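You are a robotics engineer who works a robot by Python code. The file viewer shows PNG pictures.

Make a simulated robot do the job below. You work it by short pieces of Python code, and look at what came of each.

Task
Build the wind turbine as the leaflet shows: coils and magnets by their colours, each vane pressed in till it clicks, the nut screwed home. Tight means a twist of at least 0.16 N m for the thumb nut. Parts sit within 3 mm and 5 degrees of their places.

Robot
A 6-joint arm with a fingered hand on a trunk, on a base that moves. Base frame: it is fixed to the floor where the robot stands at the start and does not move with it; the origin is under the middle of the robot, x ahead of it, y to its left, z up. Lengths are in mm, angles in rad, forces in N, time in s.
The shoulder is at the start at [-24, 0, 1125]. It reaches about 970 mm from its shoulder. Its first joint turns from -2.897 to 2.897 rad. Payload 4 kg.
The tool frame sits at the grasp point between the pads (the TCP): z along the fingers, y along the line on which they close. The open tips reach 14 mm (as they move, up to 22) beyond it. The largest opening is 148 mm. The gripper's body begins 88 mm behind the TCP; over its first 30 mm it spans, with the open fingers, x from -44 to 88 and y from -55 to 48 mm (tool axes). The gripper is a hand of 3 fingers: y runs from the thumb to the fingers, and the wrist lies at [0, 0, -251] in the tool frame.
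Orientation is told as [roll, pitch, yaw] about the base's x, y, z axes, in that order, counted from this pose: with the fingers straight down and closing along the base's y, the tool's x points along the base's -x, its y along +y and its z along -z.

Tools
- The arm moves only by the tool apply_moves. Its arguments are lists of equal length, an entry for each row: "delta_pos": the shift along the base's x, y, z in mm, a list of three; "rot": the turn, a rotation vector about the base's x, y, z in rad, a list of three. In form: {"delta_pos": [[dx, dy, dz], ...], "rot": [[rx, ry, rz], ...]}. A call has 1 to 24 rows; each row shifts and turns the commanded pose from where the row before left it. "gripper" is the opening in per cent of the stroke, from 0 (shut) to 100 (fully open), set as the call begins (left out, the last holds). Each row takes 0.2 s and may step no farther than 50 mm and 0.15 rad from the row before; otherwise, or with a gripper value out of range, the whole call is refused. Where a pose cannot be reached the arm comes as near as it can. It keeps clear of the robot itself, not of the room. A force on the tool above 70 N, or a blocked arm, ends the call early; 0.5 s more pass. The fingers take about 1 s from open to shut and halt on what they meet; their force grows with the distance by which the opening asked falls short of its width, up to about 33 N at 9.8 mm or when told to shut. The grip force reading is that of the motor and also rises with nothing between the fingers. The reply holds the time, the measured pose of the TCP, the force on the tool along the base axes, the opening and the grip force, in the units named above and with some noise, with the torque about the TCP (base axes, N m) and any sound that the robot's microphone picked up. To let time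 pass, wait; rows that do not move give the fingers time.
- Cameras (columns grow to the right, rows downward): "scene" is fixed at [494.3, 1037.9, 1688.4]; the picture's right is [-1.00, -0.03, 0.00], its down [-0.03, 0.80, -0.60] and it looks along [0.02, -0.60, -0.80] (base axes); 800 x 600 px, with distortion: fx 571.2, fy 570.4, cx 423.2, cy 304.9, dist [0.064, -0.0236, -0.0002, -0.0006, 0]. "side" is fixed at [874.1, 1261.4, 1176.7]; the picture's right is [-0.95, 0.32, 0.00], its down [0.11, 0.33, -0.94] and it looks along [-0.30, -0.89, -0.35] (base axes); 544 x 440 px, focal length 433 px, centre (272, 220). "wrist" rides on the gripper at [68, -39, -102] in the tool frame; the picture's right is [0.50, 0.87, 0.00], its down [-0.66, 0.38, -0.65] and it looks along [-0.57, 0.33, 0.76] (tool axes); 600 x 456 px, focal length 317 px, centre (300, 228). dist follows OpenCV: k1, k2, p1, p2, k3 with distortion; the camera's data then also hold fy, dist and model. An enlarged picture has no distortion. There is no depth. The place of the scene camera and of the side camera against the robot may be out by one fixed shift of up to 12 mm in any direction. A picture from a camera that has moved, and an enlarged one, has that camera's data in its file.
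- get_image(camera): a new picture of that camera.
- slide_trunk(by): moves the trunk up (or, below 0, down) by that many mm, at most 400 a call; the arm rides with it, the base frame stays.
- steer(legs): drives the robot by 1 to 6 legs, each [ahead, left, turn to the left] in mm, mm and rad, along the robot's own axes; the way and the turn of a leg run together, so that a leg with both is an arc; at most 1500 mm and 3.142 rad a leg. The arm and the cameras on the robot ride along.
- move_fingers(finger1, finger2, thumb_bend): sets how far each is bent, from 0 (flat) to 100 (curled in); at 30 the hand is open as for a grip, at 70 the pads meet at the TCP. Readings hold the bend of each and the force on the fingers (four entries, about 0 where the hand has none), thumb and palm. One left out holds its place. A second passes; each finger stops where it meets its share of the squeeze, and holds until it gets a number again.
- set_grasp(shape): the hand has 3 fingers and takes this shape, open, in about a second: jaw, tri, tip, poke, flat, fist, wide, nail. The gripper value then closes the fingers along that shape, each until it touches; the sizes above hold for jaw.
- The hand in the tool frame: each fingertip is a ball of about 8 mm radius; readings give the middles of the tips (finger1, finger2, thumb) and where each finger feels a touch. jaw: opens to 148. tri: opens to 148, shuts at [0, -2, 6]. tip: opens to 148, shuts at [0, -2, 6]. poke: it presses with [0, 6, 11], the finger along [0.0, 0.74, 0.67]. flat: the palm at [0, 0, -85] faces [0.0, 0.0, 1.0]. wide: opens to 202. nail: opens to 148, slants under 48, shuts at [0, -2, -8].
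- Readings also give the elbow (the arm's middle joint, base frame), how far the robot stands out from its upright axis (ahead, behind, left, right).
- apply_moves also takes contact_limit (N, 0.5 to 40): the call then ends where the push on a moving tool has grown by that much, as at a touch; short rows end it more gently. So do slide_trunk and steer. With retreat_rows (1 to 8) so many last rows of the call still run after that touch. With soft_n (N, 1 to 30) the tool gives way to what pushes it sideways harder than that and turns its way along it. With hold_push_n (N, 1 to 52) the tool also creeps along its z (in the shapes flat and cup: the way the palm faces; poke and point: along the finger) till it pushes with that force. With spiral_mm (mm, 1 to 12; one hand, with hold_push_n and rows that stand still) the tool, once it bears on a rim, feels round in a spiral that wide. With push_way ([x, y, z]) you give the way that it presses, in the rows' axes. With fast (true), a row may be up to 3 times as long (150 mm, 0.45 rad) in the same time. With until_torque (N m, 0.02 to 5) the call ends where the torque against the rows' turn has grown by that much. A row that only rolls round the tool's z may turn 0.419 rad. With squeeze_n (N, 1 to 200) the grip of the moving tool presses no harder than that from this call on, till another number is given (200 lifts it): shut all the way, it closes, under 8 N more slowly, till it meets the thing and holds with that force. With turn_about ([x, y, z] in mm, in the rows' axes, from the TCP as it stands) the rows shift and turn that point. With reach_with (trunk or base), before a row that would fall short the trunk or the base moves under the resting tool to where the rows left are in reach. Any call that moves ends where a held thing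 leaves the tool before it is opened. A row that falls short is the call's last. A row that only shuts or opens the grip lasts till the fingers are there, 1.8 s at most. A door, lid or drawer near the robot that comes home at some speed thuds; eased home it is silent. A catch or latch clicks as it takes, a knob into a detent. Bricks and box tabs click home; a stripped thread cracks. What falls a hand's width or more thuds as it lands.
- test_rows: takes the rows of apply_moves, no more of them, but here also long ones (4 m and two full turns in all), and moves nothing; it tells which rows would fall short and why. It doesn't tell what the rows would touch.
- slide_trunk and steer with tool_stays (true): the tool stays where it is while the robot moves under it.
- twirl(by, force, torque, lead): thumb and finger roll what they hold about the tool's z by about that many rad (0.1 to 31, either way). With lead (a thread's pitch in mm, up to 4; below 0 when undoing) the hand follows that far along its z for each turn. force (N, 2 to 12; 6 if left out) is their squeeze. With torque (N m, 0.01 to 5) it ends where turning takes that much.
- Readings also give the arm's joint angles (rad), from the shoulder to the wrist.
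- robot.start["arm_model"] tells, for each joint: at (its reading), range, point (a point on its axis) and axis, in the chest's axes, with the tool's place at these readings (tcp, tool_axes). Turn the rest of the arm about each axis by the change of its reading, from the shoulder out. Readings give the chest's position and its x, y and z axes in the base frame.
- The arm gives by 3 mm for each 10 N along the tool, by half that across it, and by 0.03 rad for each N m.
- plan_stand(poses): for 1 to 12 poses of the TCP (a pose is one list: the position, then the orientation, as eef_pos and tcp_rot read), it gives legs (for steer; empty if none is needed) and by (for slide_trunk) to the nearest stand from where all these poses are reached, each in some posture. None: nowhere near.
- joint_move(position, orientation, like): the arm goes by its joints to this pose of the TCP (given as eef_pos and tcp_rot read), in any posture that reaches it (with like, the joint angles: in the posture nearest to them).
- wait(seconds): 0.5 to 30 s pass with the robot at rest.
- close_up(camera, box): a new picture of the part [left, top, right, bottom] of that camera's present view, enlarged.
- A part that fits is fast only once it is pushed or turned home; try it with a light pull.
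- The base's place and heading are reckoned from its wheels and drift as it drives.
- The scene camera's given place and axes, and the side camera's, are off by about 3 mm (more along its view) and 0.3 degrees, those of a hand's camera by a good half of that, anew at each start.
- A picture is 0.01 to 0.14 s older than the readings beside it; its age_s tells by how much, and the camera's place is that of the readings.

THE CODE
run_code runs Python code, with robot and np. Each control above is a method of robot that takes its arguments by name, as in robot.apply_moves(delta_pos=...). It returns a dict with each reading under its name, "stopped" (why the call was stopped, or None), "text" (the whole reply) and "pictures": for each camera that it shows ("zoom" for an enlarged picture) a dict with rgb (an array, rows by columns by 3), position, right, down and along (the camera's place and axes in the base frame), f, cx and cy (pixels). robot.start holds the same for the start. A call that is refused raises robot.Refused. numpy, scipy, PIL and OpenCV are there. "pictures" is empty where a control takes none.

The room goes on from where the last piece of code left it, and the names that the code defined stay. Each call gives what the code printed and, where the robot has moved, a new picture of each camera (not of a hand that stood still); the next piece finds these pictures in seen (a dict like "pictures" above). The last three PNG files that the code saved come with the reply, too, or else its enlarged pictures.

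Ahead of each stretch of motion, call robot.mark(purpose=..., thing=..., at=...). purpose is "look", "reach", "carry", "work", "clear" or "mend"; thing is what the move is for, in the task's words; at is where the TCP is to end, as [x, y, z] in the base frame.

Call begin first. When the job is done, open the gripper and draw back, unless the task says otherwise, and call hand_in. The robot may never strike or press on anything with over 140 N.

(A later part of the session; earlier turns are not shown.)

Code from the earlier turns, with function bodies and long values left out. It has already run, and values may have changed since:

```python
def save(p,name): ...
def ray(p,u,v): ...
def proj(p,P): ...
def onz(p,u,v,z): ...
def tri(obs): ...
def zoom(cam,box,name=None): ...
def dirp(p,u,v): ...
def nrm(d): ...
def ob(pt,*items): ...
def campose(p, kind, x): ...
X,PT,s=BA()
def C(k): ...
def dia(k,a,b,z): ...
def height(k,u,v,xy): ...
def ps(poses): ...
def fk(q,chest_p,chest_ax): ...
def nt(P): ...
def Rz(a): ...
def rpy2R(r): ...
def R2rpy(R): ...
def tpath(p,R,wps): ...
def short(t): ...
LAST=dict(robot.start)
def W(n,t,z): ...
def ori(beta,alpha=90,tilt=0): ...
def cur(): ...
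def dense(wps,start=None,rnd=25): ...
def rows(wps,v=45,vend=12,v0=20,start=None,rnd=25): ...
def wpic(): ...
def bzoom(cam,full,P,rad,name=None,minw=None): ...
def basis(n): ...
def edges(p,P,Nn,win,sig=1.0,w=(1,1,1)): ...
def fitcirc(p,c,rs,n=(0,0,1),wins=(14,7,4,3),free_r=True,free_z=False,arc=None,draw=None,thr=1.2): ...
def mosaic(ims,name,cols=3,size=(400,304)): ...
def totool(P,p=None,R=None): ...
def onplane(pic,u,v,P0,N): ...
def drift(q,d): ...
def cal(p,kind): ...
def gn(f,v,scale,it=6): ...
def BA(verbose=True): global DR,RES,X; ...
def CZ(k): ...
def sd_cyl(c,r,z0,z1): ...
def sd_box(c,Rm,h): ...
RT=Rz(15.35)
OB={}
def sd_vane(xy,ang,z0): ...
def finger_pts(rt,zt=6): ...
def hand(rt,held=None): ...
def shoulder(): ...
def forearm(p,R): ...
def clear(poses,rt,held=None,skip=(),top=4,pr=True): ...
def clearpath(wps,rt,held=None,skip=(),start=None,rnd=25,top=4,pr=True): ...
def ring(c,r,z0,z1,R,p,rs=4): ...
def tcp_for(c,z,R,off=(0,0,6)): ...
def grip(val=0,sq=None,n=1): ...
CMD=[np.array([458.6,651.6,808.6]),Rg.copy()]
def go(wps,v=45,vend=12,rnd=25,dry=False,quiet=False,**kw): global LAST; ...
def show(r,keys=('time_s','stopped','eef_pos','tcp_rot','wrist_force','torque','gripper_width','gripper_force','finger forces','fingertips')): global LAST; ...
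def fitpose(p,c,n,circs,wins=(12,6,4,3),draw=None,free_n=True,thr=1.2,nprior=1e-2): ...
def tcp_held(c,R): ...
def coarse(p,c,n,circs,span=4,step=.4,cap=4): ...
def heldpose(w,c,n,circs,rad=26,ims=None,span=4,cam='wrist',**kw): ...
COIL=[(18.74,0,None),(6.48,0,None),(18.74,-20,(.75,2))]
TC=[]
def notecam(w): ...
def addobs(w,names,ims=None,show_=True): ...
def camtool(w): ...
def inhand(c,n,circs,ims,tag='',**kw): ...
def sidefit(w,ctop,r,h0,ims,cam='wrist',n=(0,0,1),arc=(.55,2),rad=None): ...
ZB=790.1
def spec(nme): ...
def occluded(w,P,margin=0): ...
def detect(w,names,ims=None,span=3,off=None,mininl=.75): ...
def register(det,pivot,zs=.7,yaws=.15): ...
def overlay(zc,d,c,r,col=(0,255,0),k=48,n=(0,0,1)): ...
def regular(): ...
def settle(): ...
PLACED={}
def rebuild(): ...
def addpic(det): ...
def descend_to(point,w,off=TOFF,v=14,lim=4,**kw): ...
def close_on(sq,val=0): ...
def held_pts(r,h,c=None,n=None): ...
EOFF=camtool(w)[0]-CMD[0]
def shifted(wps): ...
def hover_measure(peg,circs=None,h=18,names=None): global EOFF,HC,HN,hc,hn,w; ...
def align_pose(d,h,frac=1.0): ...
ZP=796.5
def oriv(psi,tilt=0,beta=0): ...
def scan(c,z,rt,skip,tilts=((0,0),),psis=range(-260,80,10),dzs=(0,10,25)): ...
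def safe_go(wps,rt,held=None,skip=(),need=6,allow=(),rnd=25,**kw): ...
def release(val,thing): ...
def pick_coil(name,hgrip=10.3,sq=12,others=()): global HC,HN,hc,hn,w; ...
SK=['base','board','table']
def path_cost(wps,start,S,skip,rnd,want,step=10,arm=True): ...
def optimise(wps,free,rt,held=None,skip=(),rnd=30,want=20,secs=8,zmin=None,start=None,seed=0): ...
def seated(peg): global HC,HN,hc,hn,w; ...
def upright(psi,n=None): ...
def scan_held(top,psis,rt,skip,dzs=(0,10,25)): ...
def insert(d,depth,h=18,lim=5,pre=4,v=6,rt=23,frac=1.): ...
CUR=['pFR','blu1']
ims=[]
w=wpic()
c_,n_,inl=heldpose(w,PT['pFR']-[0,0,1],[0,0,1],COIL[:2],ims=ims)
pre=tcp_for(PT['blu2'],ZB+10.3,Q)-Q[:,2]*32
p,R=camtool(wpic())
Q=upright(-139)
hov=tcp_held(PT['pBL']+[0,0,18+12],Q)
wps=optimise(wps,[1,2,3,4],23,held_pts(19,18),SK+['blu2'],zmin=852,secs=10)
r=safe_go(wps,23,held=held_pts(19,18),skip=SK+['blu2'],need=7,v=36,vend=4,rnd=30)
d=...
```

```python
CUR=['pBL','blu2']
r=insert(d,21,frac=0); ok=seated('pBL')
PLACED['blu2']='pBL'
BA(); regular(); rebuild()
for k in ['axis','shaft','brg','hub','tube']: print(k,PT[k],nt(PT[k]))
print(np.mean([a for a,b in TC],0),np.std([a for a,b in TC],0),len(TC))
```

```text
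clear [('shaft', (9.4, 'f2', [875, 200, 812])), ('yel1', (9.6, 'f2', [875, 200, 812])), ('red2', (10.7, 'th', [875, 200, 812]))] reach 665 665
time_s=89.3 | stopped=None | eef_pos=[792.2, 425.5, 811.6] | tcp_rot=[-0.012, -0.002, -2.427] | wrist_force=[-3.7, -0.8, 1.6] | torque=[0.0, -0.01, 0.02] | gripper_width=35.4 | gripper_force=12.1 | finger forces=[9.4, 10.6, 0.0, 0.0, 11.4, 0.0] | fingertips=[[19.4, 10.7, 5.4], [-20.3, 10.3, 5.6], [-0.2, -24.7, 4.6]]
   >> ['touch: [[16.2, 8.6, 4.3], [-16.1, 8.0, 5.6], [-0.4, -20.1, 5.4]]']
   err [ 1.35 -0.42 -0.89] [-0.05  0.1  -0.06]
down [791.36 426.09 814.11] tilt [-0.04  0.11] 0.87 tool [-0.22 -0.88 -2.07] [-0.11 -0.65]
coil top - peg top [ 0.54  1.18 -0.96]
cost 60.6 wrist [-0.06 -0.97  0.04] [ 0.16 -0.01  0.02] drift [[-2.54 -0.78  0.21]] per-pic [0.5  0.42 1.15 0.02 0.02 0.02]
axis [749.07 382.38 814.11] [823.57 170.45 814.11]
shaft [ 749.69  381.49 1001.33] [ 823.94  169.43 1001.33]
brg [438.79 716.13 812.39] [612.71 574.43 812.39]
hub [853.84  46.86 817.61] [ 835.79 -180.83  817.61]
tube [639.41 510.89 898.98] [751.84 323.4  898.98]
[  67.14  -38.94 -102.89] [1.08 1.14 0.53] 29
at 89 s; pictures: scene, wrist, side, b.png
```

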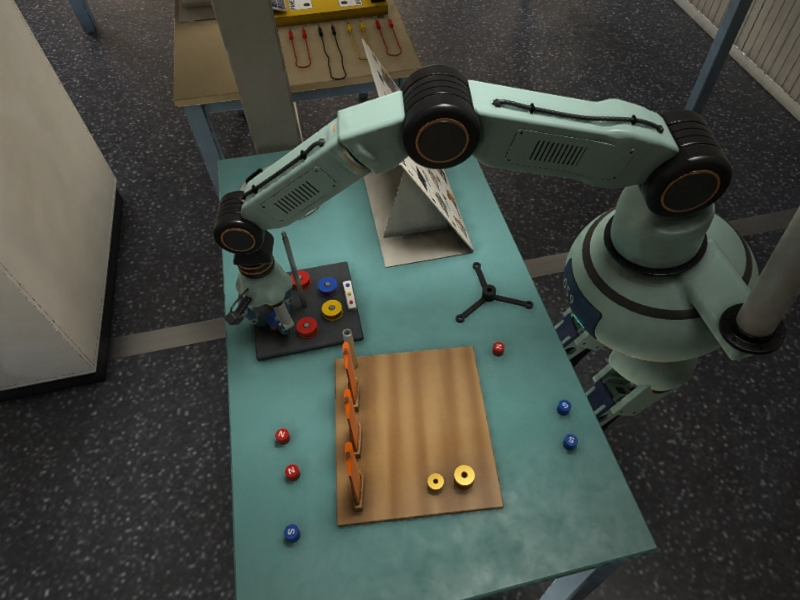

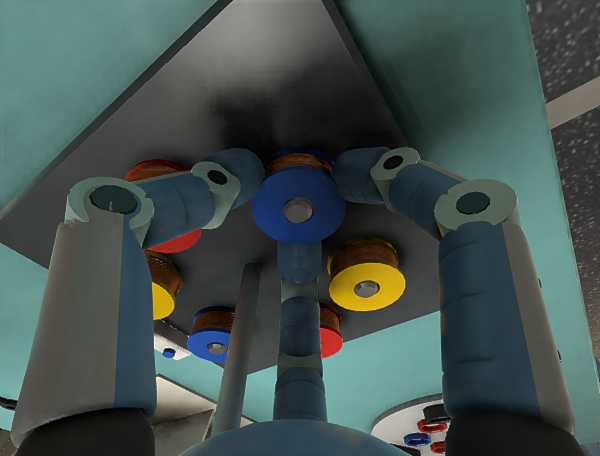

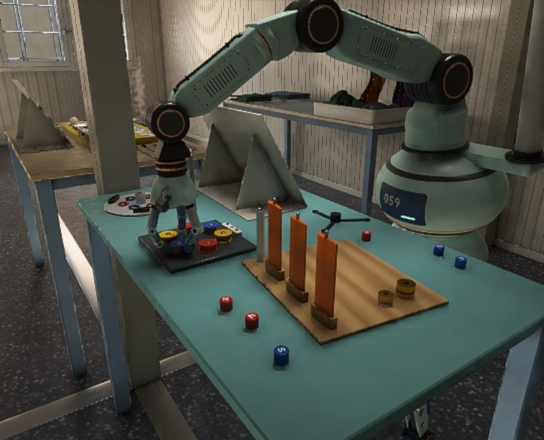

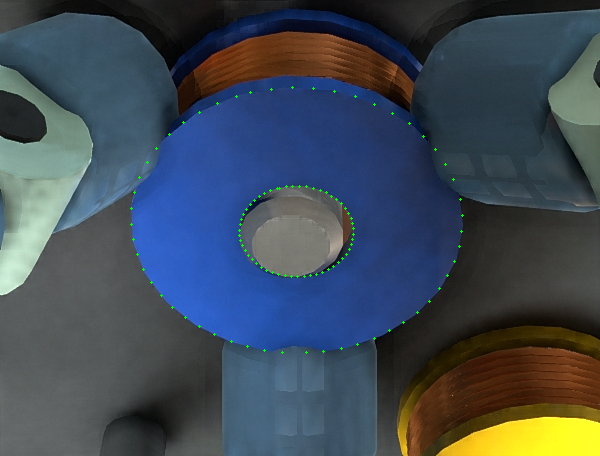

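```python
ZB=788.5; ZP=794.7; ZT=780.6; TOFF=np.array([0,-.5,6.])
OB['table']=sd_box(W(668,200,ZT-20),RT,[306,535,20]); OB['board']=sd_box(W(672,465,ZB-4),Rz(8.1),[127,150,4]); rebuild()
print({k:PT[k][2].round(1) for k in ['yel2','mN1','bc1','nut','v1','sp','sp1']})
SOFF=np.array([0,-20.5,6.])
for beta in (-30,-45,-60,-75):
    Q=ori(beta,180,35); print('beta',beta)
    g=tcp_for(PT['brg'],ZB+14,Q,SOFF); clear([(g-Q[:,2]*dz,Q) for dz in (0,15,30)],(9,9,52),skip=['brg'],top=3)
    for up in (12,18):
        g=tcp_for(PT['axis'],ZP+14+up,Q,SOFF+[0,3,0]); clear([(g+[0,0,dz],Q) for dz in (0,30,60,100,150)],(9,9,48),skip=[],top=3)
```

```text
{'yel2': np.float64(806.5), 'mN1': np.float64(800.4), 'bc1': np.float64(786.4), 'nut': np.float64(804.4), 'v1': np.float64(940.1), 'sp': np.float64(802.4), 'sp1': np.float64(785.4)}
beta -30
clear [('board', (1.0, 'f1', [625, 591, 807])), ('nut', (7.2, 'f2', [625, 591, 807])), ('table', (8.9, 'f1', [625, 591, 807]))] reach 508 510
clear [('pL', (-1.3, 'f1', [834, 185, 826])), ('red2', (-1.2, 'f1', [834, 185, 826])), ('blu1', (6.0, 'th', [834, 185, 826]))] reach 510 519
clear [('pL', (4.0, 'f1', [834, 185, 832])), ('red2', (4.7, 'f1', [834, 185, 832])), ('shaft', (9.4, 'f1', [834, 185, 832]))] reach 510 518
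beta -45
clear [('board', (1.0, 'f1', [629, 588, 807])), ('nut', (1.9, 'f2', [629, 588, 807])), ('table', (8.9, 'f1', [629, 588, 807]))] reach 545 547
clear [('red2', (-0.3, 'f1', [837, 182, 826])), ('pL', (0.2, 'f1', [837, 182, 826])), ('blu1', (4.5, 'th', [837, 182, 826]))] reach 544 552
clear [('red2', (5.5, 'f1', [837, 182, 832])), ('pL', (5.7, 'f1', [837, 182, 832])), ('blu1', (8.8, 'th', [837, 182, 832]))] reach 544 551
beta -60
clear [('nut', (-1.0, 'f2', [632, 583, 807])), ('board', (1.0, 'f1', [632, 583, 807])), ('table', (8.9, 'f1', [632, 583, 807]))] reach 576 581
clear [('blu2', (3.4, 'f1', [840, 178, 826])), ('red2', (3.9, 'f1', [840, 178, 826])), ('blu1', (6.3, 'th', [840, 178, 826]))] reach 581 589
clear [('blu2', (7.6, 'f1', [840, 178, 832])), ('red2', (9.1, 'f1', [840, 178, 832])), ('shaft', (9.4, 'f2', [840, 178, 832]))] reach 581 588
beta -75
clear [('nut', (-0.3, 'f2', [633, 578, 807])), ('board', (1.0, 'f1', [633, 578, 807])), ('table', (8.9, 'f1', [633, 578, 807]))] reach 601 610
clear [('blu2', (-1.0, 'f1', [841, 174, 826])), ('pBL', (4.1, 'f1', [841, 174, 826])), ('shaft', (9.4, 'f1', [841, 174, 826]))] reach 620 627
clear [('blu2', (4.8, 'f1', [841, 174, 832])), ('pBL', (7.7, 'f1', [841, 174, 832])), ('shaft', (9.4, 'f1', [841, 174, 832]))] reach 620 626
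at 89 s; pictures: none, as the robot has not moved
```

```python
release(30,'blue coil')
p,R=camtool(wpic())
Qb=ori(-30,180,35); g=tcp_for(PT['brg'],ZB+14.5,Qb,SOFF); pre=g+[0,0,38]
robot.mark(purpose='reach',thing='bearing',at=g.tolist())
wps=[(p+[0,0,42],R),(W(886,262,875),R),(W(740,255,925),oriv(-110)),(W(630,380,925),oriv(-60,15,-30)),(W(615,570,885),Qb),(pre,Qb)]
wps=optimise(wps,[1,2,3,4],30,None,SK+['blu2'],zmin=850,secs=10)
clearpath(wps,30,skip=SK,start=(p,R),rnd=30,top=6)
go(wps,dry=True,rnd=30)
```

```text
time_s=90.7 | stopped=None | wrist_force=[-0.4, -0.7, 0.5] | gripper_width=45.2 | finger forces=[0.1, 0.1, 0.0, 0.1, 0.0, 0.0]
   >> ['mean force: [-0.64, -0.21, 1.08]']
opt 131 2256 -> 1032 [[877, 201, 852, -139], [924, 272, 876, -120], [735, 255, 924, -111], [690, 332, 943, -91], [599, 558, 927, -49], [625, 591, 846, -30]]
clear [('blu2', (0.8, 'f2', [877, 201, 810])), ('yel1', (7.3, 'f2', [877, 201, 810])), ('shaft', (10.1, 'f2', [877, 201, 828])), ('red2', (10.3, 'th', [877, 201, 810])), ('pBL', (13.7, 'f2', [877, 201, 822])), ('pBR', (18.9, 'f2', [877, 201, 810]))] reach 459 697
22 rows: every row is in reach
at 91 s; pictures: scene, wrist, side
```

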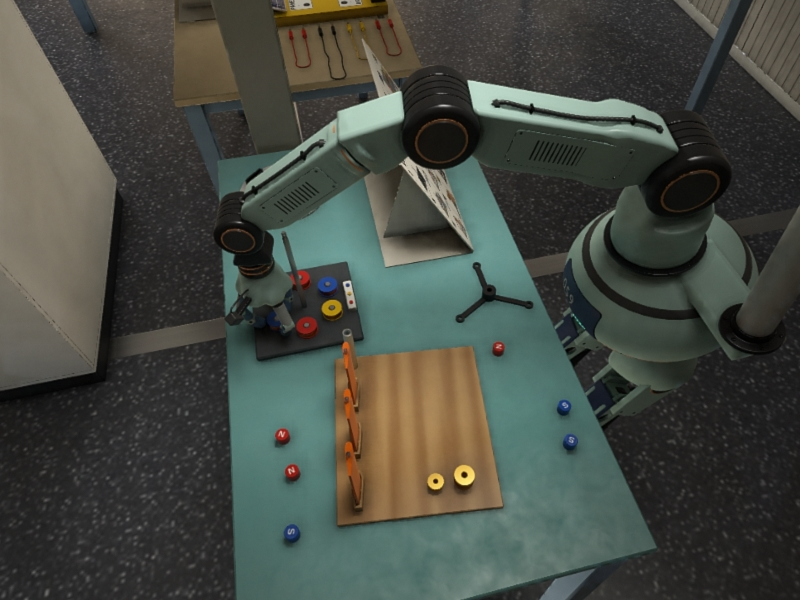

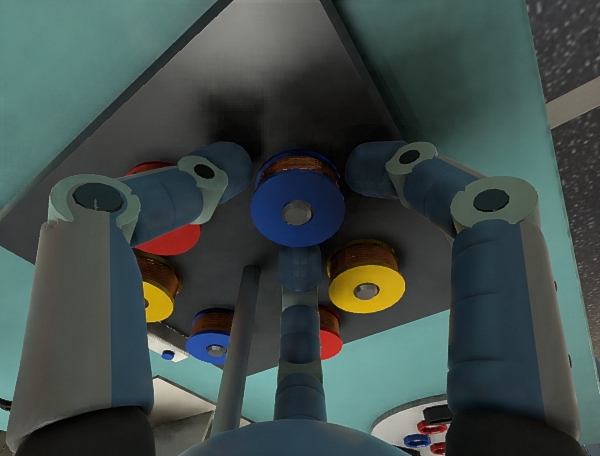

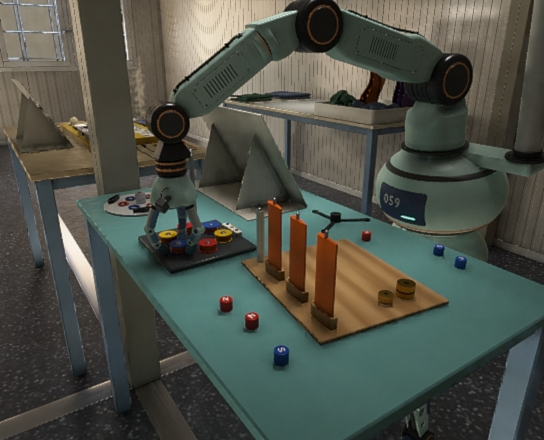

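```python
wps[0]=(np.r_[PT['pBL'][:2],wps[0][0][2]],wps[0][1])
r=safe_go(wps,30,skip=SK,allow=['blu2'],vend=6,rnd=30)
r=show(robot.move_fingers(finger1=69.5,finger2=69.5,thumb_bend=46)); print(r['bend'],r['joint angles'])
w=settle(); notecam(w); ims=[]
BRG=[(15.9,0,None),(5.35,0,None)]
hc,hn,inl=heldpose(w,PT['brg'],[0,0,1],BRG,ims=ims,free_n=False); print(hc,hc-PT['brg'],inl)
mosaic(ims,'a.png',1,(600,456))
zoom('side',[340,170,500,330],'b.png')
```

```text
clear [('blu2', (0.8, 'f2', [877, 201, 810])), ('yel1', (7.3, 'f2', [877, 201, 810])), ('shaft', (9.4, 'f2', [876, 202, 838])), ('red2', (10.3, 'th', [877, 201, 810])), ('pBL', (13.8, 'f2', [877, 201, 810])), ('pBR', (18.9, 'f2', [877, 201, 810]))] reach 459 697
time_s=95.5 | stopped=None | eef_pos=[445.2, 733.7, 847.0] | tcp_rot=[0.0, -0.617, -0.53] | wrist_force=[0.4, 0.1, -0.7] | torque=[0.02, 0.03, 0.0] | gripper_width=46.1 | gripper_force=0.0 | finger forces=[0.0, 0.1, 0.0, 0.0, 0.1, 0.0] | fingertips=[[25.8, 14.2, 5.8], [-26.1, 15.2, 5.6], [0.8, -30.9, 6.1]]
   err [ 0.89 -1.56 -1.54] [-0.18 -0.3  -0.37]
time_s=96.7 | stopped=None | eef_pos=[445.2, 733.7, 847.1] | tcp_rot=[0.002, -0.617, -0.53] | wrist_force=[0.8, -0.6, 0.2] | torque=[-0.01, 0.04, -0.01] | gripper_width=48.7 | gripper_force=0.1 | finger forces=[0.0, 0.0, 0.2, 0.0, 0.0, 0.0] | fingertips=[[16.7, 9.1, 8.0], [-15.2, 9.1, 9.2], [-0.1, -51.4, 6.1]]
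   >> ['mean force: [-0.17, -0.09, 0.3]']
[63.0, 64.0, 46.0] [-0.901, 0.771, 0.0, 1.822, -1.016, 0.878, 0.976]
[438.25 716.   812.31] [-0.54 -0.13 -0.08] 0.99
at 97 s; pictures: scene, wrist, side, a.png, b.png
```

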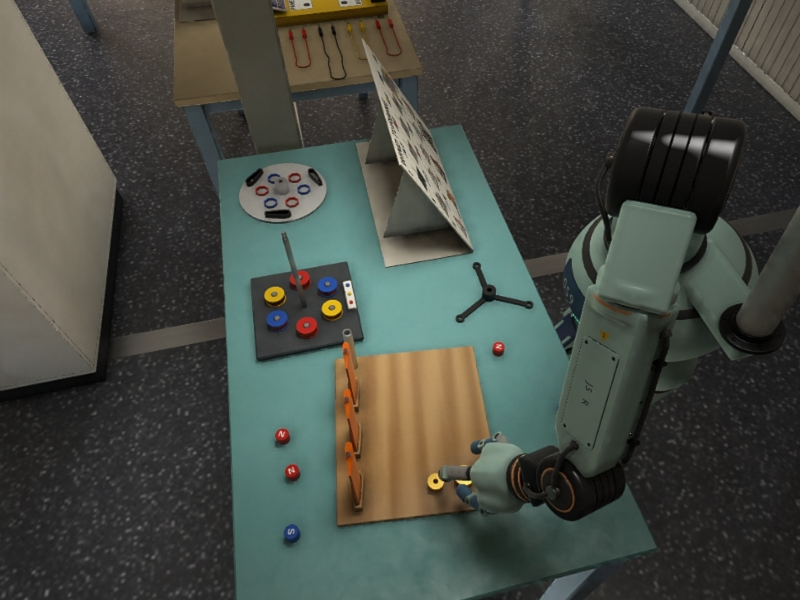

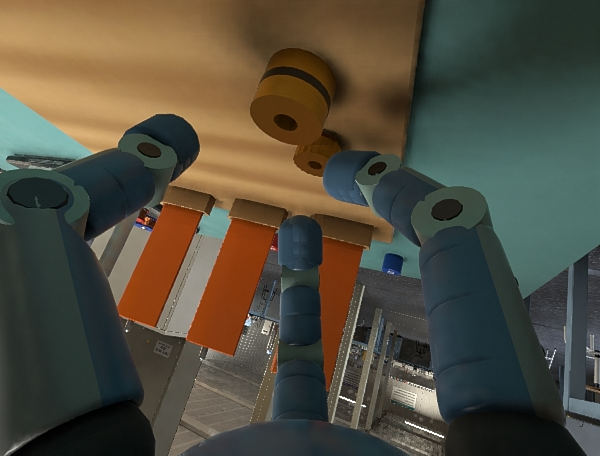

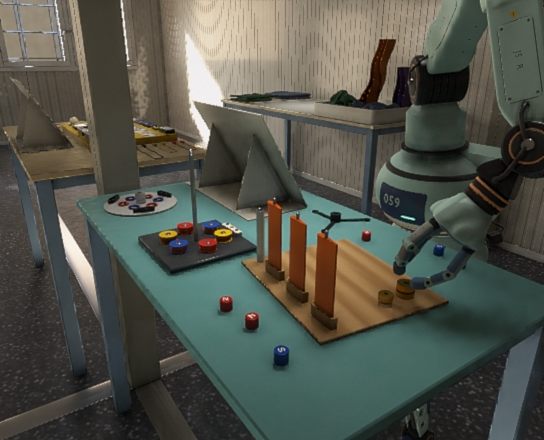

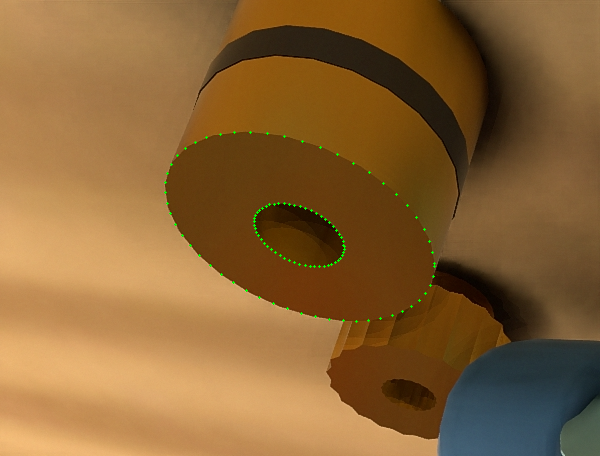

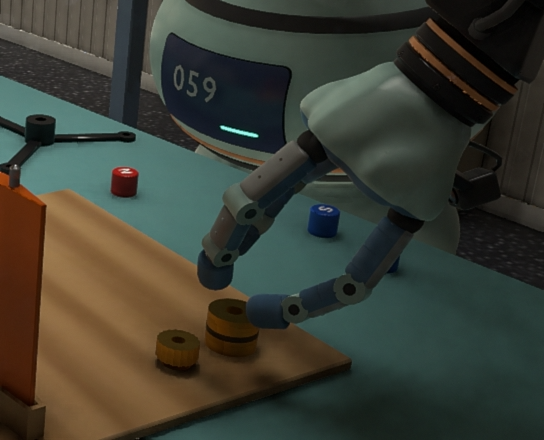

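```python
t=robot.test_rows(delta_pos=[[0,0,0]],rot=[[0,0,0]]); print(t['text']); print(t.keys())
import ast
tips=np.array(ast.literal_eval(t['text'].split('(base frame): ')[1].split('\n')[0])); print(totool(tips))
w=wpic(); p,R=camtool(w)
for v_ in ([15.6,9,8],[7.7,4.5,6],[-15.6,9,8],[-7.7,4.5,6],[0,-51.4,6]): print(v_,proj(w,p+R@v_))
print(r['text'])
```

```text
every row is in reach
fingertips at the last pose, as now bent (base frame): [[442.0, 747.0, 831.0], [464.0, 734.0, 849.0], [422.0, 688.0, 842.0]]
dict_keys(['stopped', 'text', 'every row is in reach', 'fingertips at the last pose, as now bent (base frame)', 'pictures'])
[[ 17.05   9.84   7.66]
 [-14.21   9.75   7.77]
 [  0.43 -51.17   5.84]]
[15.6, 9, 8] [[338.98 177.33]]
[7.7, 4.5, 6] [[319.44 189.55]]
[-15.6, 9, 8] [[300.53 227.71]]
[-7.7, 4.5, 6] [[300.67 214.99]]
[0, -51.4, 6] [[179.34 141.14]]
time_s: 96.7
eef_pos: [445.2, 733.7, 847.1]
tcp_rot: [0.002, -0.617, -0.53]
wrist_force: [0.8, -0.6, 0.2]
mean force: [-0.17, -0.09, 0.3]
torque: [-0.01, 0.04, -0.01]
gripper_width: 48.7
gripper_force: 0.1
shape: fingers
bend: [63.0, 64.0, 46.0]
finger forces: [0.0, 0.0, 0.2, 0.0, 0.0, 0.0]
fingertips: [[16.7, 9.1, 8.0], [-15.2, 9.1, 9.2], [-0.1, -51.4, 6.1]]
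joint angles: [-0.901, 0.771, 0.0, 1.822, -1.016, 0.878, 0.976]
elbow: [274.6, 619.8, 1341.5]
trunk travel left (down, up): [-275.0, 42.0]
robot x, y, heading: [160.1, 355.9, 0.279]
stands out: [420.0, 278.0, 452.0, 260.0]
chest position: [107.4, 338.0, 1128.9]
chest axes: [[0.9528, 0.2731, -0.1322], [-0.2756, 0.9613, 0.0], [0.1271, 0.0364, 0.9912]]
at 97 s; pictures: scene, wrist, side
```

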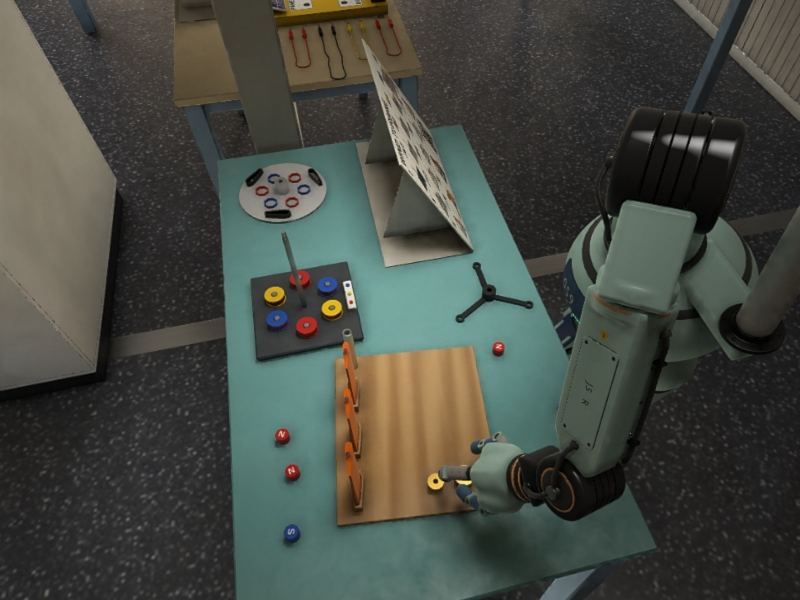

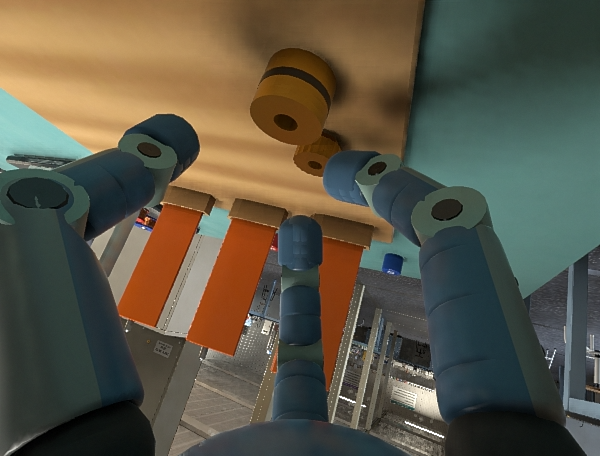

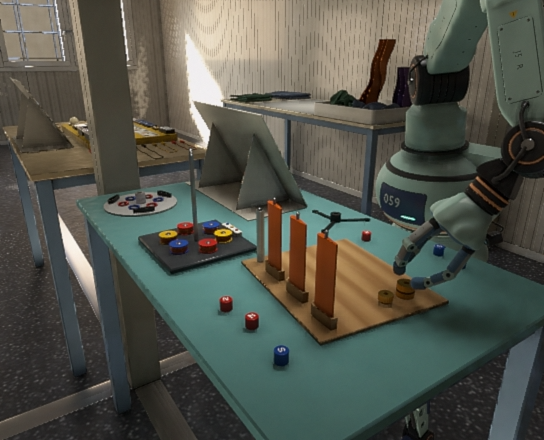

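```python
r=show(robot.move_fingers(finger1=69.5,finger2=69.5)); print(r['bend'])
def tips_now():
    t=robot.test_rows(delta_pos=[[0,0,0]],rot=[[0,0,0]]); return np.array(t['fingertips at the last pose, as now bent (base frame)'])
print(totool(tips_now()))
zoom('side',[340,170,500,330],'b.png');
```

```text
time_s=97.6 | stopped=None | eef_pos=[445.2, 733.7, 847.1] | tcp_rot=[0.002, -0.617, -0.53] | wrist_force=[-0.3, 0.0, -0.4] | torque=[0.02, 0.01, 0.02] | gripper_width=43.4 | gripper_force=0.0 | finger forces=[0.0, 0.0, 0.1, 0.0, 0.1, 0.0] | fingertips=[[9.5, 4.7, 6.5], [-8.4, 5.7, 6.2], [-0.1, -51.4, 6.1]]
   >> ['mean force: [-0.36, -0.16, 0.08]']
[69.0, 69.0, 46.0]
[[  9.7    5.68   5.51]
 [ -7.42   5.71   5.4 ]
 [  0.43 -51.17   5.84]]
at 98 s; pictures: scene, wrist, side, b.png
```

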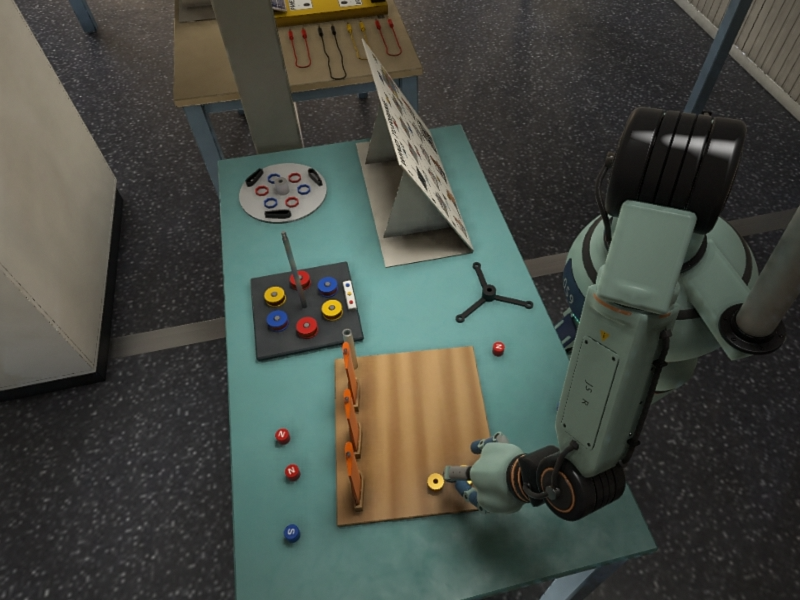

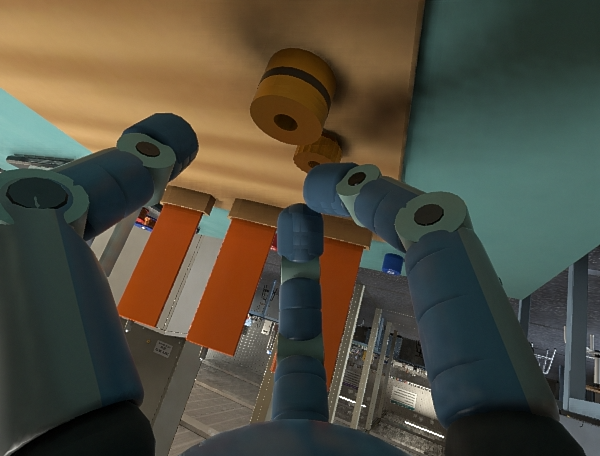

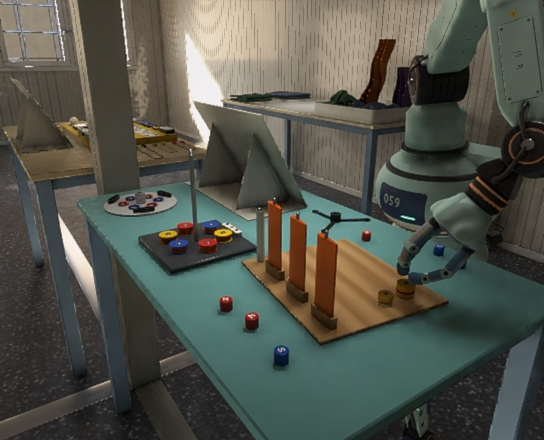

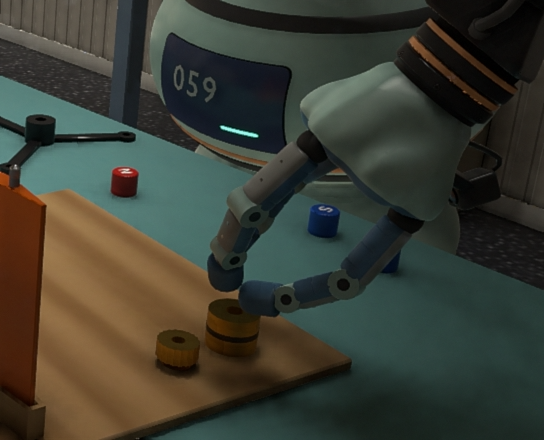

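```python
w=settle(); p,R=camtool(w); N1=R@np.array([.5,-.866,0])
for uv in [(429,215),(357,180)]:
    q=(onplane(w,*uv,p+N1*10,N1)-p)@R; print(q@[.866,.5,0],q[2])
print(finger_pts(10)[[5,10,16]])
```

```text
41.77296236327349 -42.40372842917724
26.8779313307889 -14.791084446082792
[[ 57.24 -45.16  12.5 ]
 [ 31.02 -15.39  10.5 ]
 [ 10.     6.     8.5 ]]
at 98 s; pictures: none, as the robot has not moved
```

```python
def finger_pts(rt,zt=6):
    xs=[8,10,23,36,82]
    j2=np.array([np.interp(rt,xs,[41.5,43,52.5,60.4,65.6]),np.interp(rt,xs,[-42.4,-42.4,-44.3,-47.2,-50.2])])
    j3=np.array([np.interp(rt,xs,[26,27.3,36,44.3,76.3]),np.interp(rt,xs,[-14.5,-14.8,-17.8,-20.5,-22.5])]); tip=np.array([rt,zt]); out=[]
    for A,B,r0,r1,k in [((40,-87),j2,11,12.5,6),(j2,j3,12.5,10.5,5),(j3,tip,10.5,8.5,6)]:
        for s in np.linspace(0,1,k): out.append([*(np.array(A)*(1-s)+np.array(B)*s),r0+(r1-r0)*s])
    return np.array(out)
def down_to(point,w,off,v=12,**kw):
    p,R=camtool(w); d=np.array(point)-(p+R@off); tgt=CMD[0]+d
    return go([(tgt+[0,0,-d[2]*.7],CMD[1]),(tgt,CMD[1])],v=v,vend=3,rnd=6,**kw)
ims=[]; hc,hn,inl=heldpose(w,hc,[0,0,1],BRG,ims=ims,free_n=False); print(hc,inl)
r=down_to(hc-[0,0,24-14.5],w,np.array([0,-20.3,6]),contact_limit=4)
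hc,hn,HC,HN,w=inhand(hc,[0,0,1],BRG,ims,'before',span=2.5,free_n=False); p,R=camtool(w)
print('tip heights',[(p+R@t)[2]-(hc[2]-24) for t in np.array(LAST['fingertips'])],'axis at z=6',HC+HN*(6-HC[2])/HN[2])
mosaic(ims,'a.png',2,(600,456))
```

```text
[438.16 716.   812.3 ] 0.98
time_s=99.5 | stopped=None | eef_pos=[444.7, 736.9, 807.2] | tcp_rot=[0.0, -0.617, -0.53] | wrist_force=[0.5, 0.5, 0.0] | torque=[0.01, 0.0, -0.05] | gripper_width=43.4 | gripper_force=0.1 | finger forces=[0.0, 0.1, 0.0, 0.0, 0.0, 0.0] | fingertips=[[9.5, 4.7, 6.5], [-8.4, 5.7, 6.2], [-0.1, -51.4, 6.1]]
   err [ 0.21 -1.22 -2.6 ] [-0.18 -0.3  -0.37]
before [438.66 716.93 811.72] tilt [0. 0.] 0.99 tool [ -6.99 -20.39  -0.97] [-33.08   0.06]
tip heights [np.float64(8.403703090841873), np.float64(18.98383540806708), np.float64(14.217281274781726)] axis at z=6 [ -2.06 -20.4    6.  ]
at 100 s; pictures: scene, wrist, side, a.png
```

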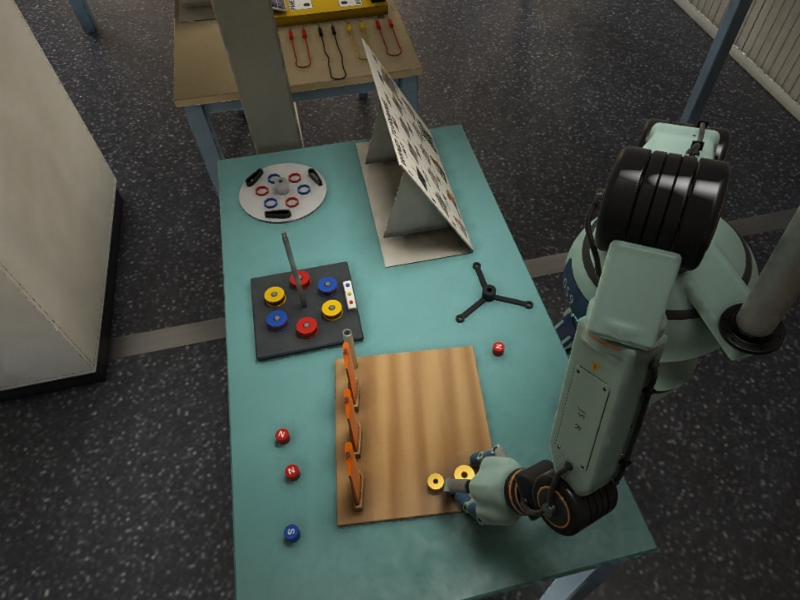

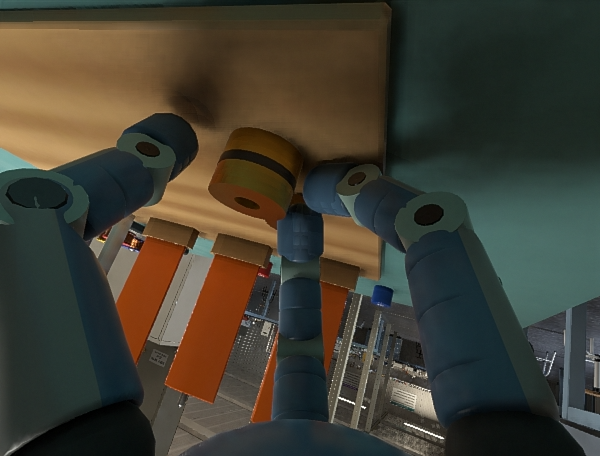

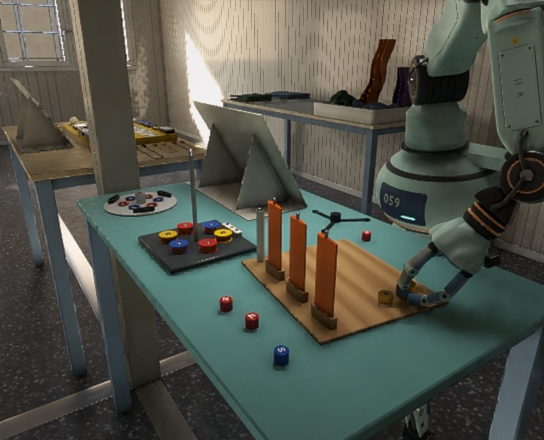

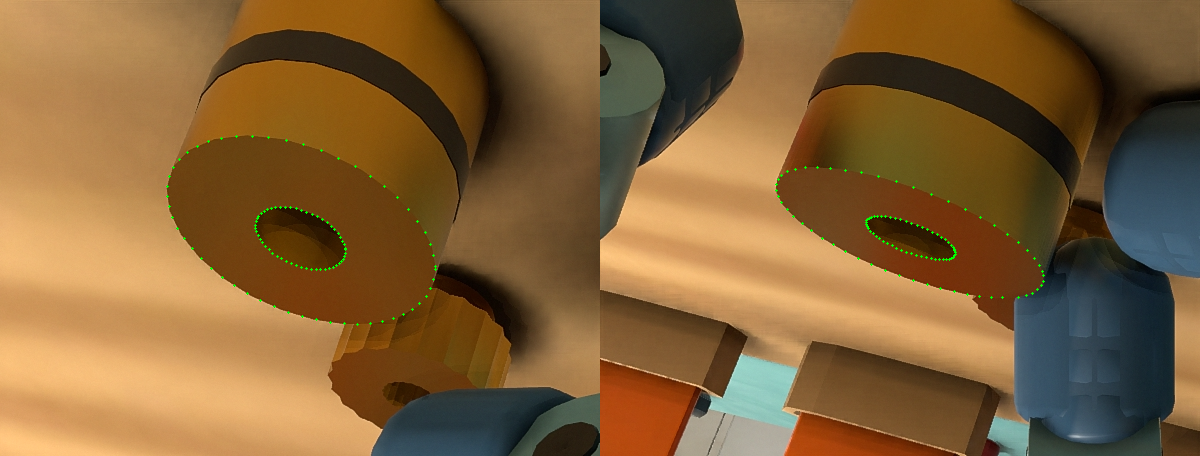

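```python
r=show(robot.move_fingers(thumb_bend=66)); print(r['bend'])
ims=[]; p,R=camtool(wpic())
hc,hn,HC,HN,w=inhand(hc+R[:,1]*3,[0,0,1],BRG,ims,'gripped',span=4)
mosaic(ims,'a.png',1,(600,456))
```

```text
time_s=100.8 | stopped=None | eef_pos=[444.4, 736.6, 807.6] | tcp_rot=[0.0, -0.617, -0.53] | wrist_force=[-0.2, -0.8, 1.0] | torque=[-0.03, 0.02, 0.0] | gripper_width=28.4 | gripper_force=3.6 | finger forces=[1.2, 2.3, 0.0, 0.1, 4.2, 0.0] | fingertips=[[9.0, 5.3, 5.2], [-9.3, 6.9, 6.2], [-0.1, -36.2, 9.1]]
   >> ['mean force: [-0.09, -0.2, -0.08]', 'touch: [[6.6, 0.3, 7.1], [-6.7, 1.3, 4.3], [1.0, -30.8, 9.3]]']
[69.0, 68.0, 59.0]
gripped [441.61 721.56 811.83] tilt [ 0.09 -0.01] 0.95 tool [ -7.09 -14.54  -0.56] [-33.14   0.06]
at 101 s; pictures: scene, wrist, side, a.png
```

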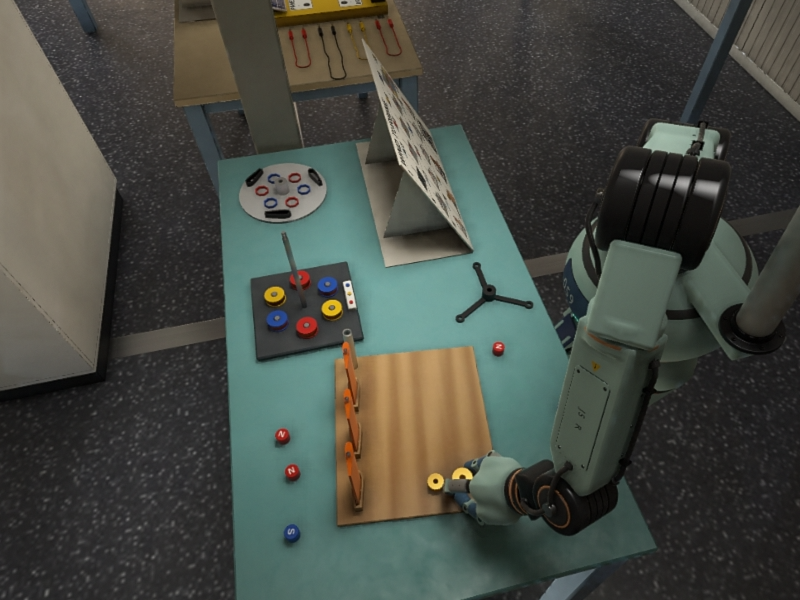

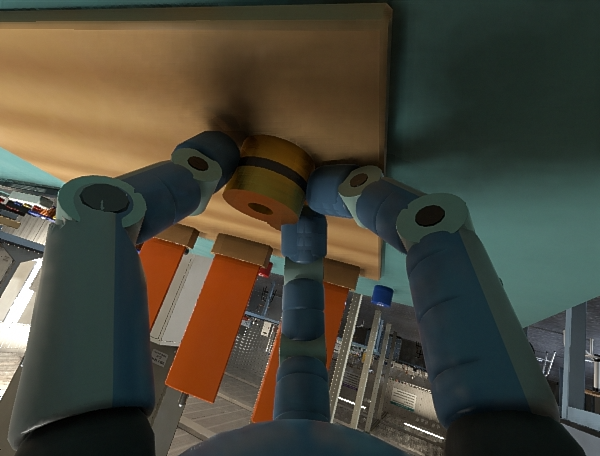

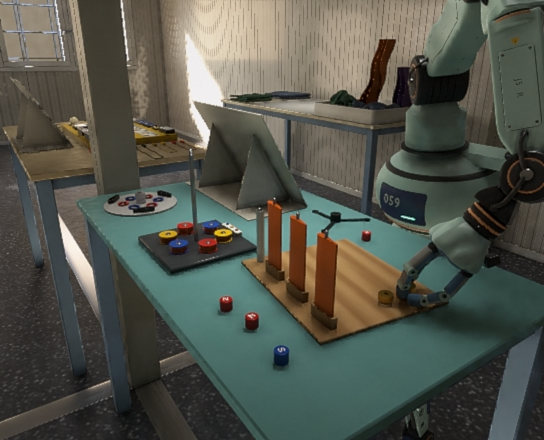

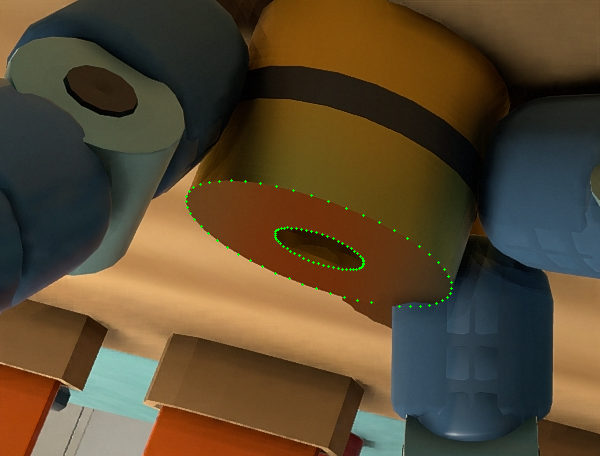

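```python
r=show(robot.apply_moves(delta_pos=[[0,0,0]],rot=[[0,0,0]],squeeze_n=22)); print(r['bend'])
if r['finger forces'][4]<7:
    r=show(robot.move_fingers(thumb_bend=68)); print(r['bend'])
ims=[]
hc,hn,HC,HN,w=inhand(hc,[0,0,1],BRG,ims,'gripped',span=3)
mosaic(ims,'a.png',1,(600,456))
```

```text
time_s=101.5 | stopped=None | eef_pos=[445.0, 740.2, 809.2] | tcp_rot=[0.0, -0.617, -0.528] | wrist_force=[0.0, 1.2, 1.7] | torque=[-0.08, 0.04, 0.01] | gripper_width=27.0 | gripper_force=7.2 | finger forces=[2.9, 5.2, 0.1, 0.1, 7.2, 0.1] | fingertips=[[8.7, 3.5, 6.2], [-8.9, 4.1, 5.9], [0.0, -38.7, 9.8]]
   >> ['mean force: [-0.04, 0.35, 1.7]', 'touch: [[6.9, -2.7, 7.8], [-7.5, -1.9, 3.7], [0.6, -33.2, 9.1]]']
[70.0, 69.0, 59.0]
gripped [440.03 720.21 813.35] tilt [-1.55 -1.63] 0.96 tool [ -7.21 -17.49  -0.76] [-32.61  -2.13]
at 101 s; pictures: scene, wrist, side, a.png
```

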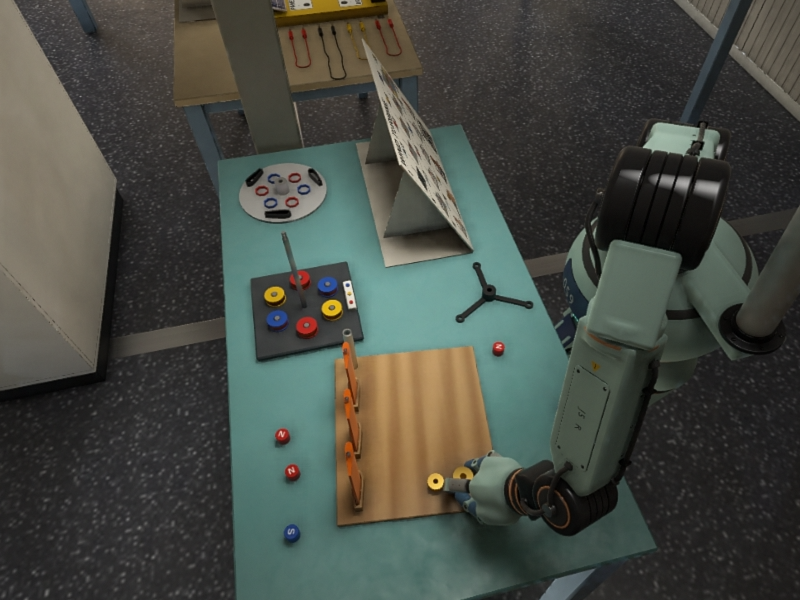

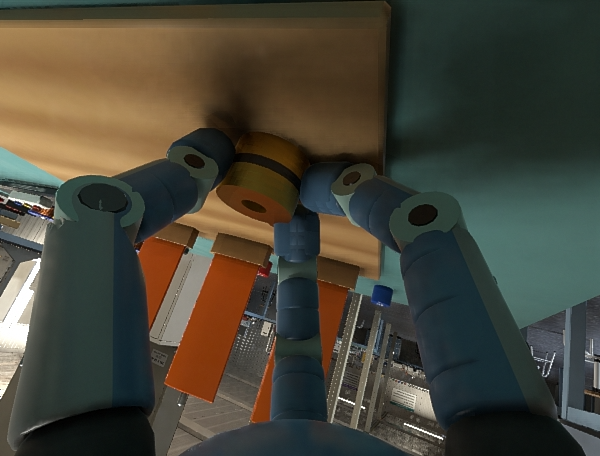

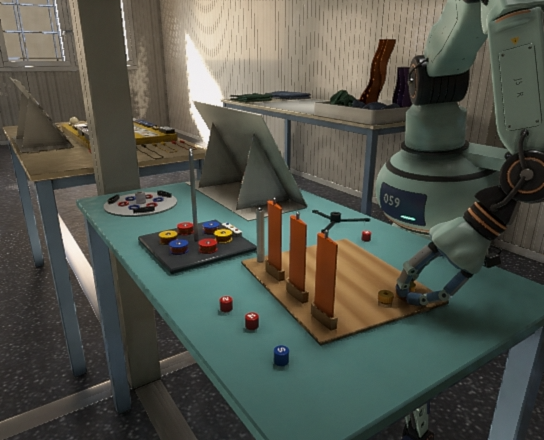

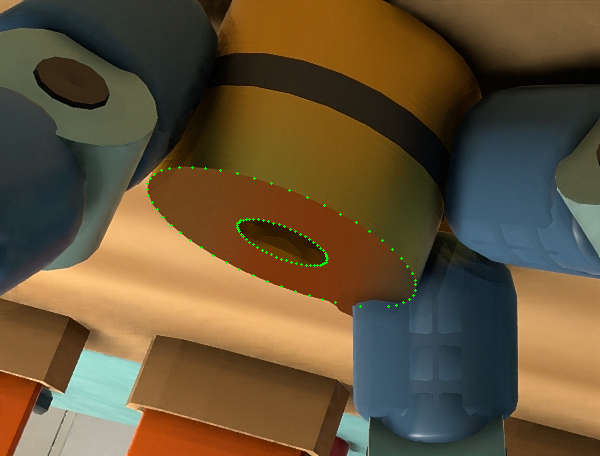

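```python
robot.mark(purpose='carry',thing='bearing',at=(PT['axis']+[0,0,15]).tolist())
r=go([(CMD[0]+[0,0,25],CMD[1])],v=12,vend=8)
ims=[]; p,R=camtool(wpic())
hc,hn,HC,HN,w=inhand(p+R@HC,R@HN,BRG,ims,'lifted',span=3)
mosaic(ims,'a.png',1,(600,456))
```

```text
time_s=102.6 | stopped=None | eef_pos=[445.2, 738.2, 833.9] | tcp_rot=[0.002, -0.615, -0.53] | wrist_force=[-0.6, -0.4, -0.1] | torque=[-0.05, 0.03, 0.02] | gripper_width=25.1 | gripper_force=0.0 | finger forces=[0.0, 0.1, 0.0, 0.1, 0.0, 0.1] | fingertips=[[1.8, 9.2, 7.2], [-11.7, 8.5, 9.3], [0.9, -30.7, 9.5]]
   err [ 0.71  0.08 -0.9 ] [-0.04 -0.25 -0.3 ]
lifted [447.58 714.73 838.24] tilt [-2.97 -2.73] 0.58 tool [-12.92 -17.97   4.23] [-32.03  -3.77]
at 103 s; pictures: scene, wrist, side, a.png
```

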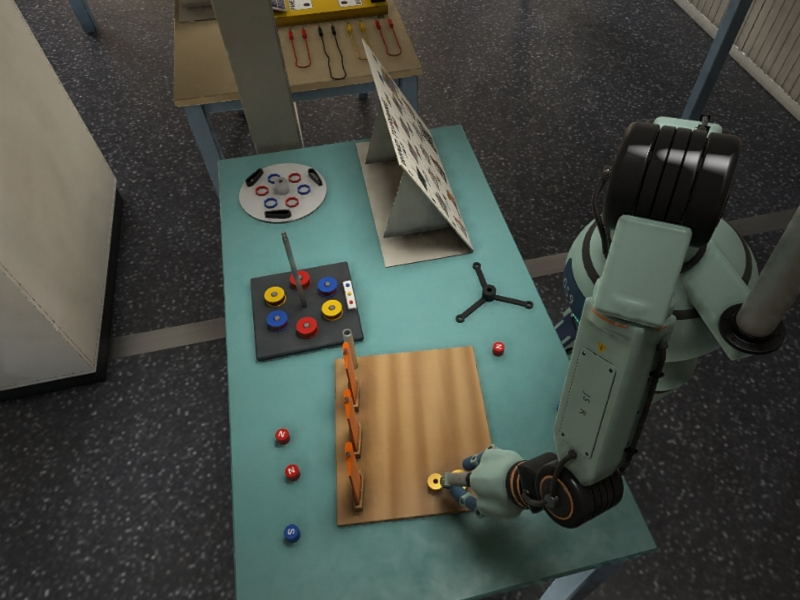

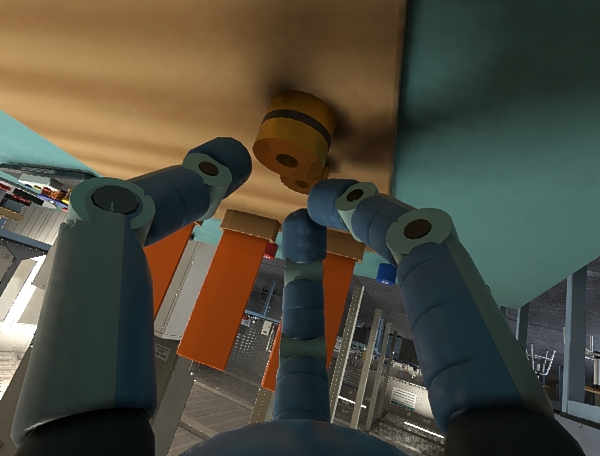

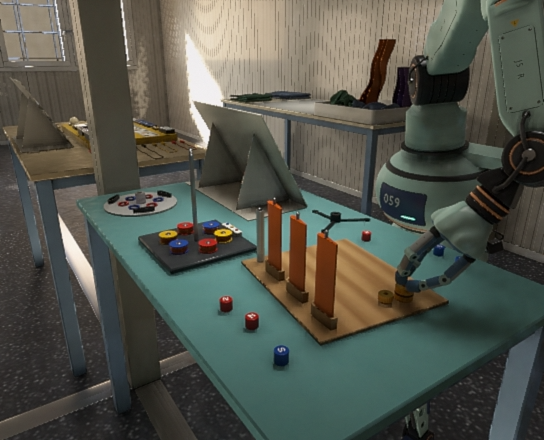

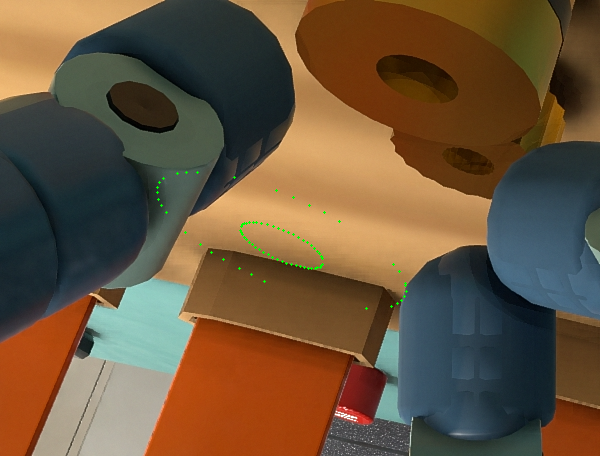

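```python
w=settle(); ims=[]; wc=cal(w,'wrist')
P=onz(wc,288,161,811.9); hc,hn,inl=heldpose(w,P,[0,0,1],BRG,ims=ims); print('bearing',hc,hn*57.3,inl,'moved',hc-PT['brg'])
PT['brg2']=hc.copy()
sf=robot.get_image(camera='scene')['pictures']['scene']
c_,n_,inl=heldpose(sf,PT['nut'],[0,0,1],[(12.6,0,None),(4.24,0,None)],ims=ims,cam='scene',free_n=False); print('nut',c_,PT['nut'],inl, onz(wc,303,183,804.4))
OB['brg']=sd_cyl(hc,16,ZB,ZB+24)
print(scan(hc,ZB+13,30,SK+['brg'],psis=range(-130,-40,10))[:6])
mosaic(ims,'a.png',2,(600,456))
```

```text
bearing [446.78 724.   812.97] [-0.01 -0.   57.3 ] 0.97 moved [7.99 7.87 0.58]
nut [483.49 725.74 805.9 ] [483.64 724.96 804.38] 0.83 [482.91 725.77 804.4 ]
[(11.7, -90, 0, 'nut', 'f1'), (8.2, -80, 0, 'nut', 'f2'), (6.7, -100, 0, 'nut', 'f1'), (3.0, -70, 0, 'nut', 'f2'), (1.5, -110, 0, 'nut', 'f1'), (-2.3, -60, 0, 'nut', 'f2')]
at 103 s; pictures: a.png
```

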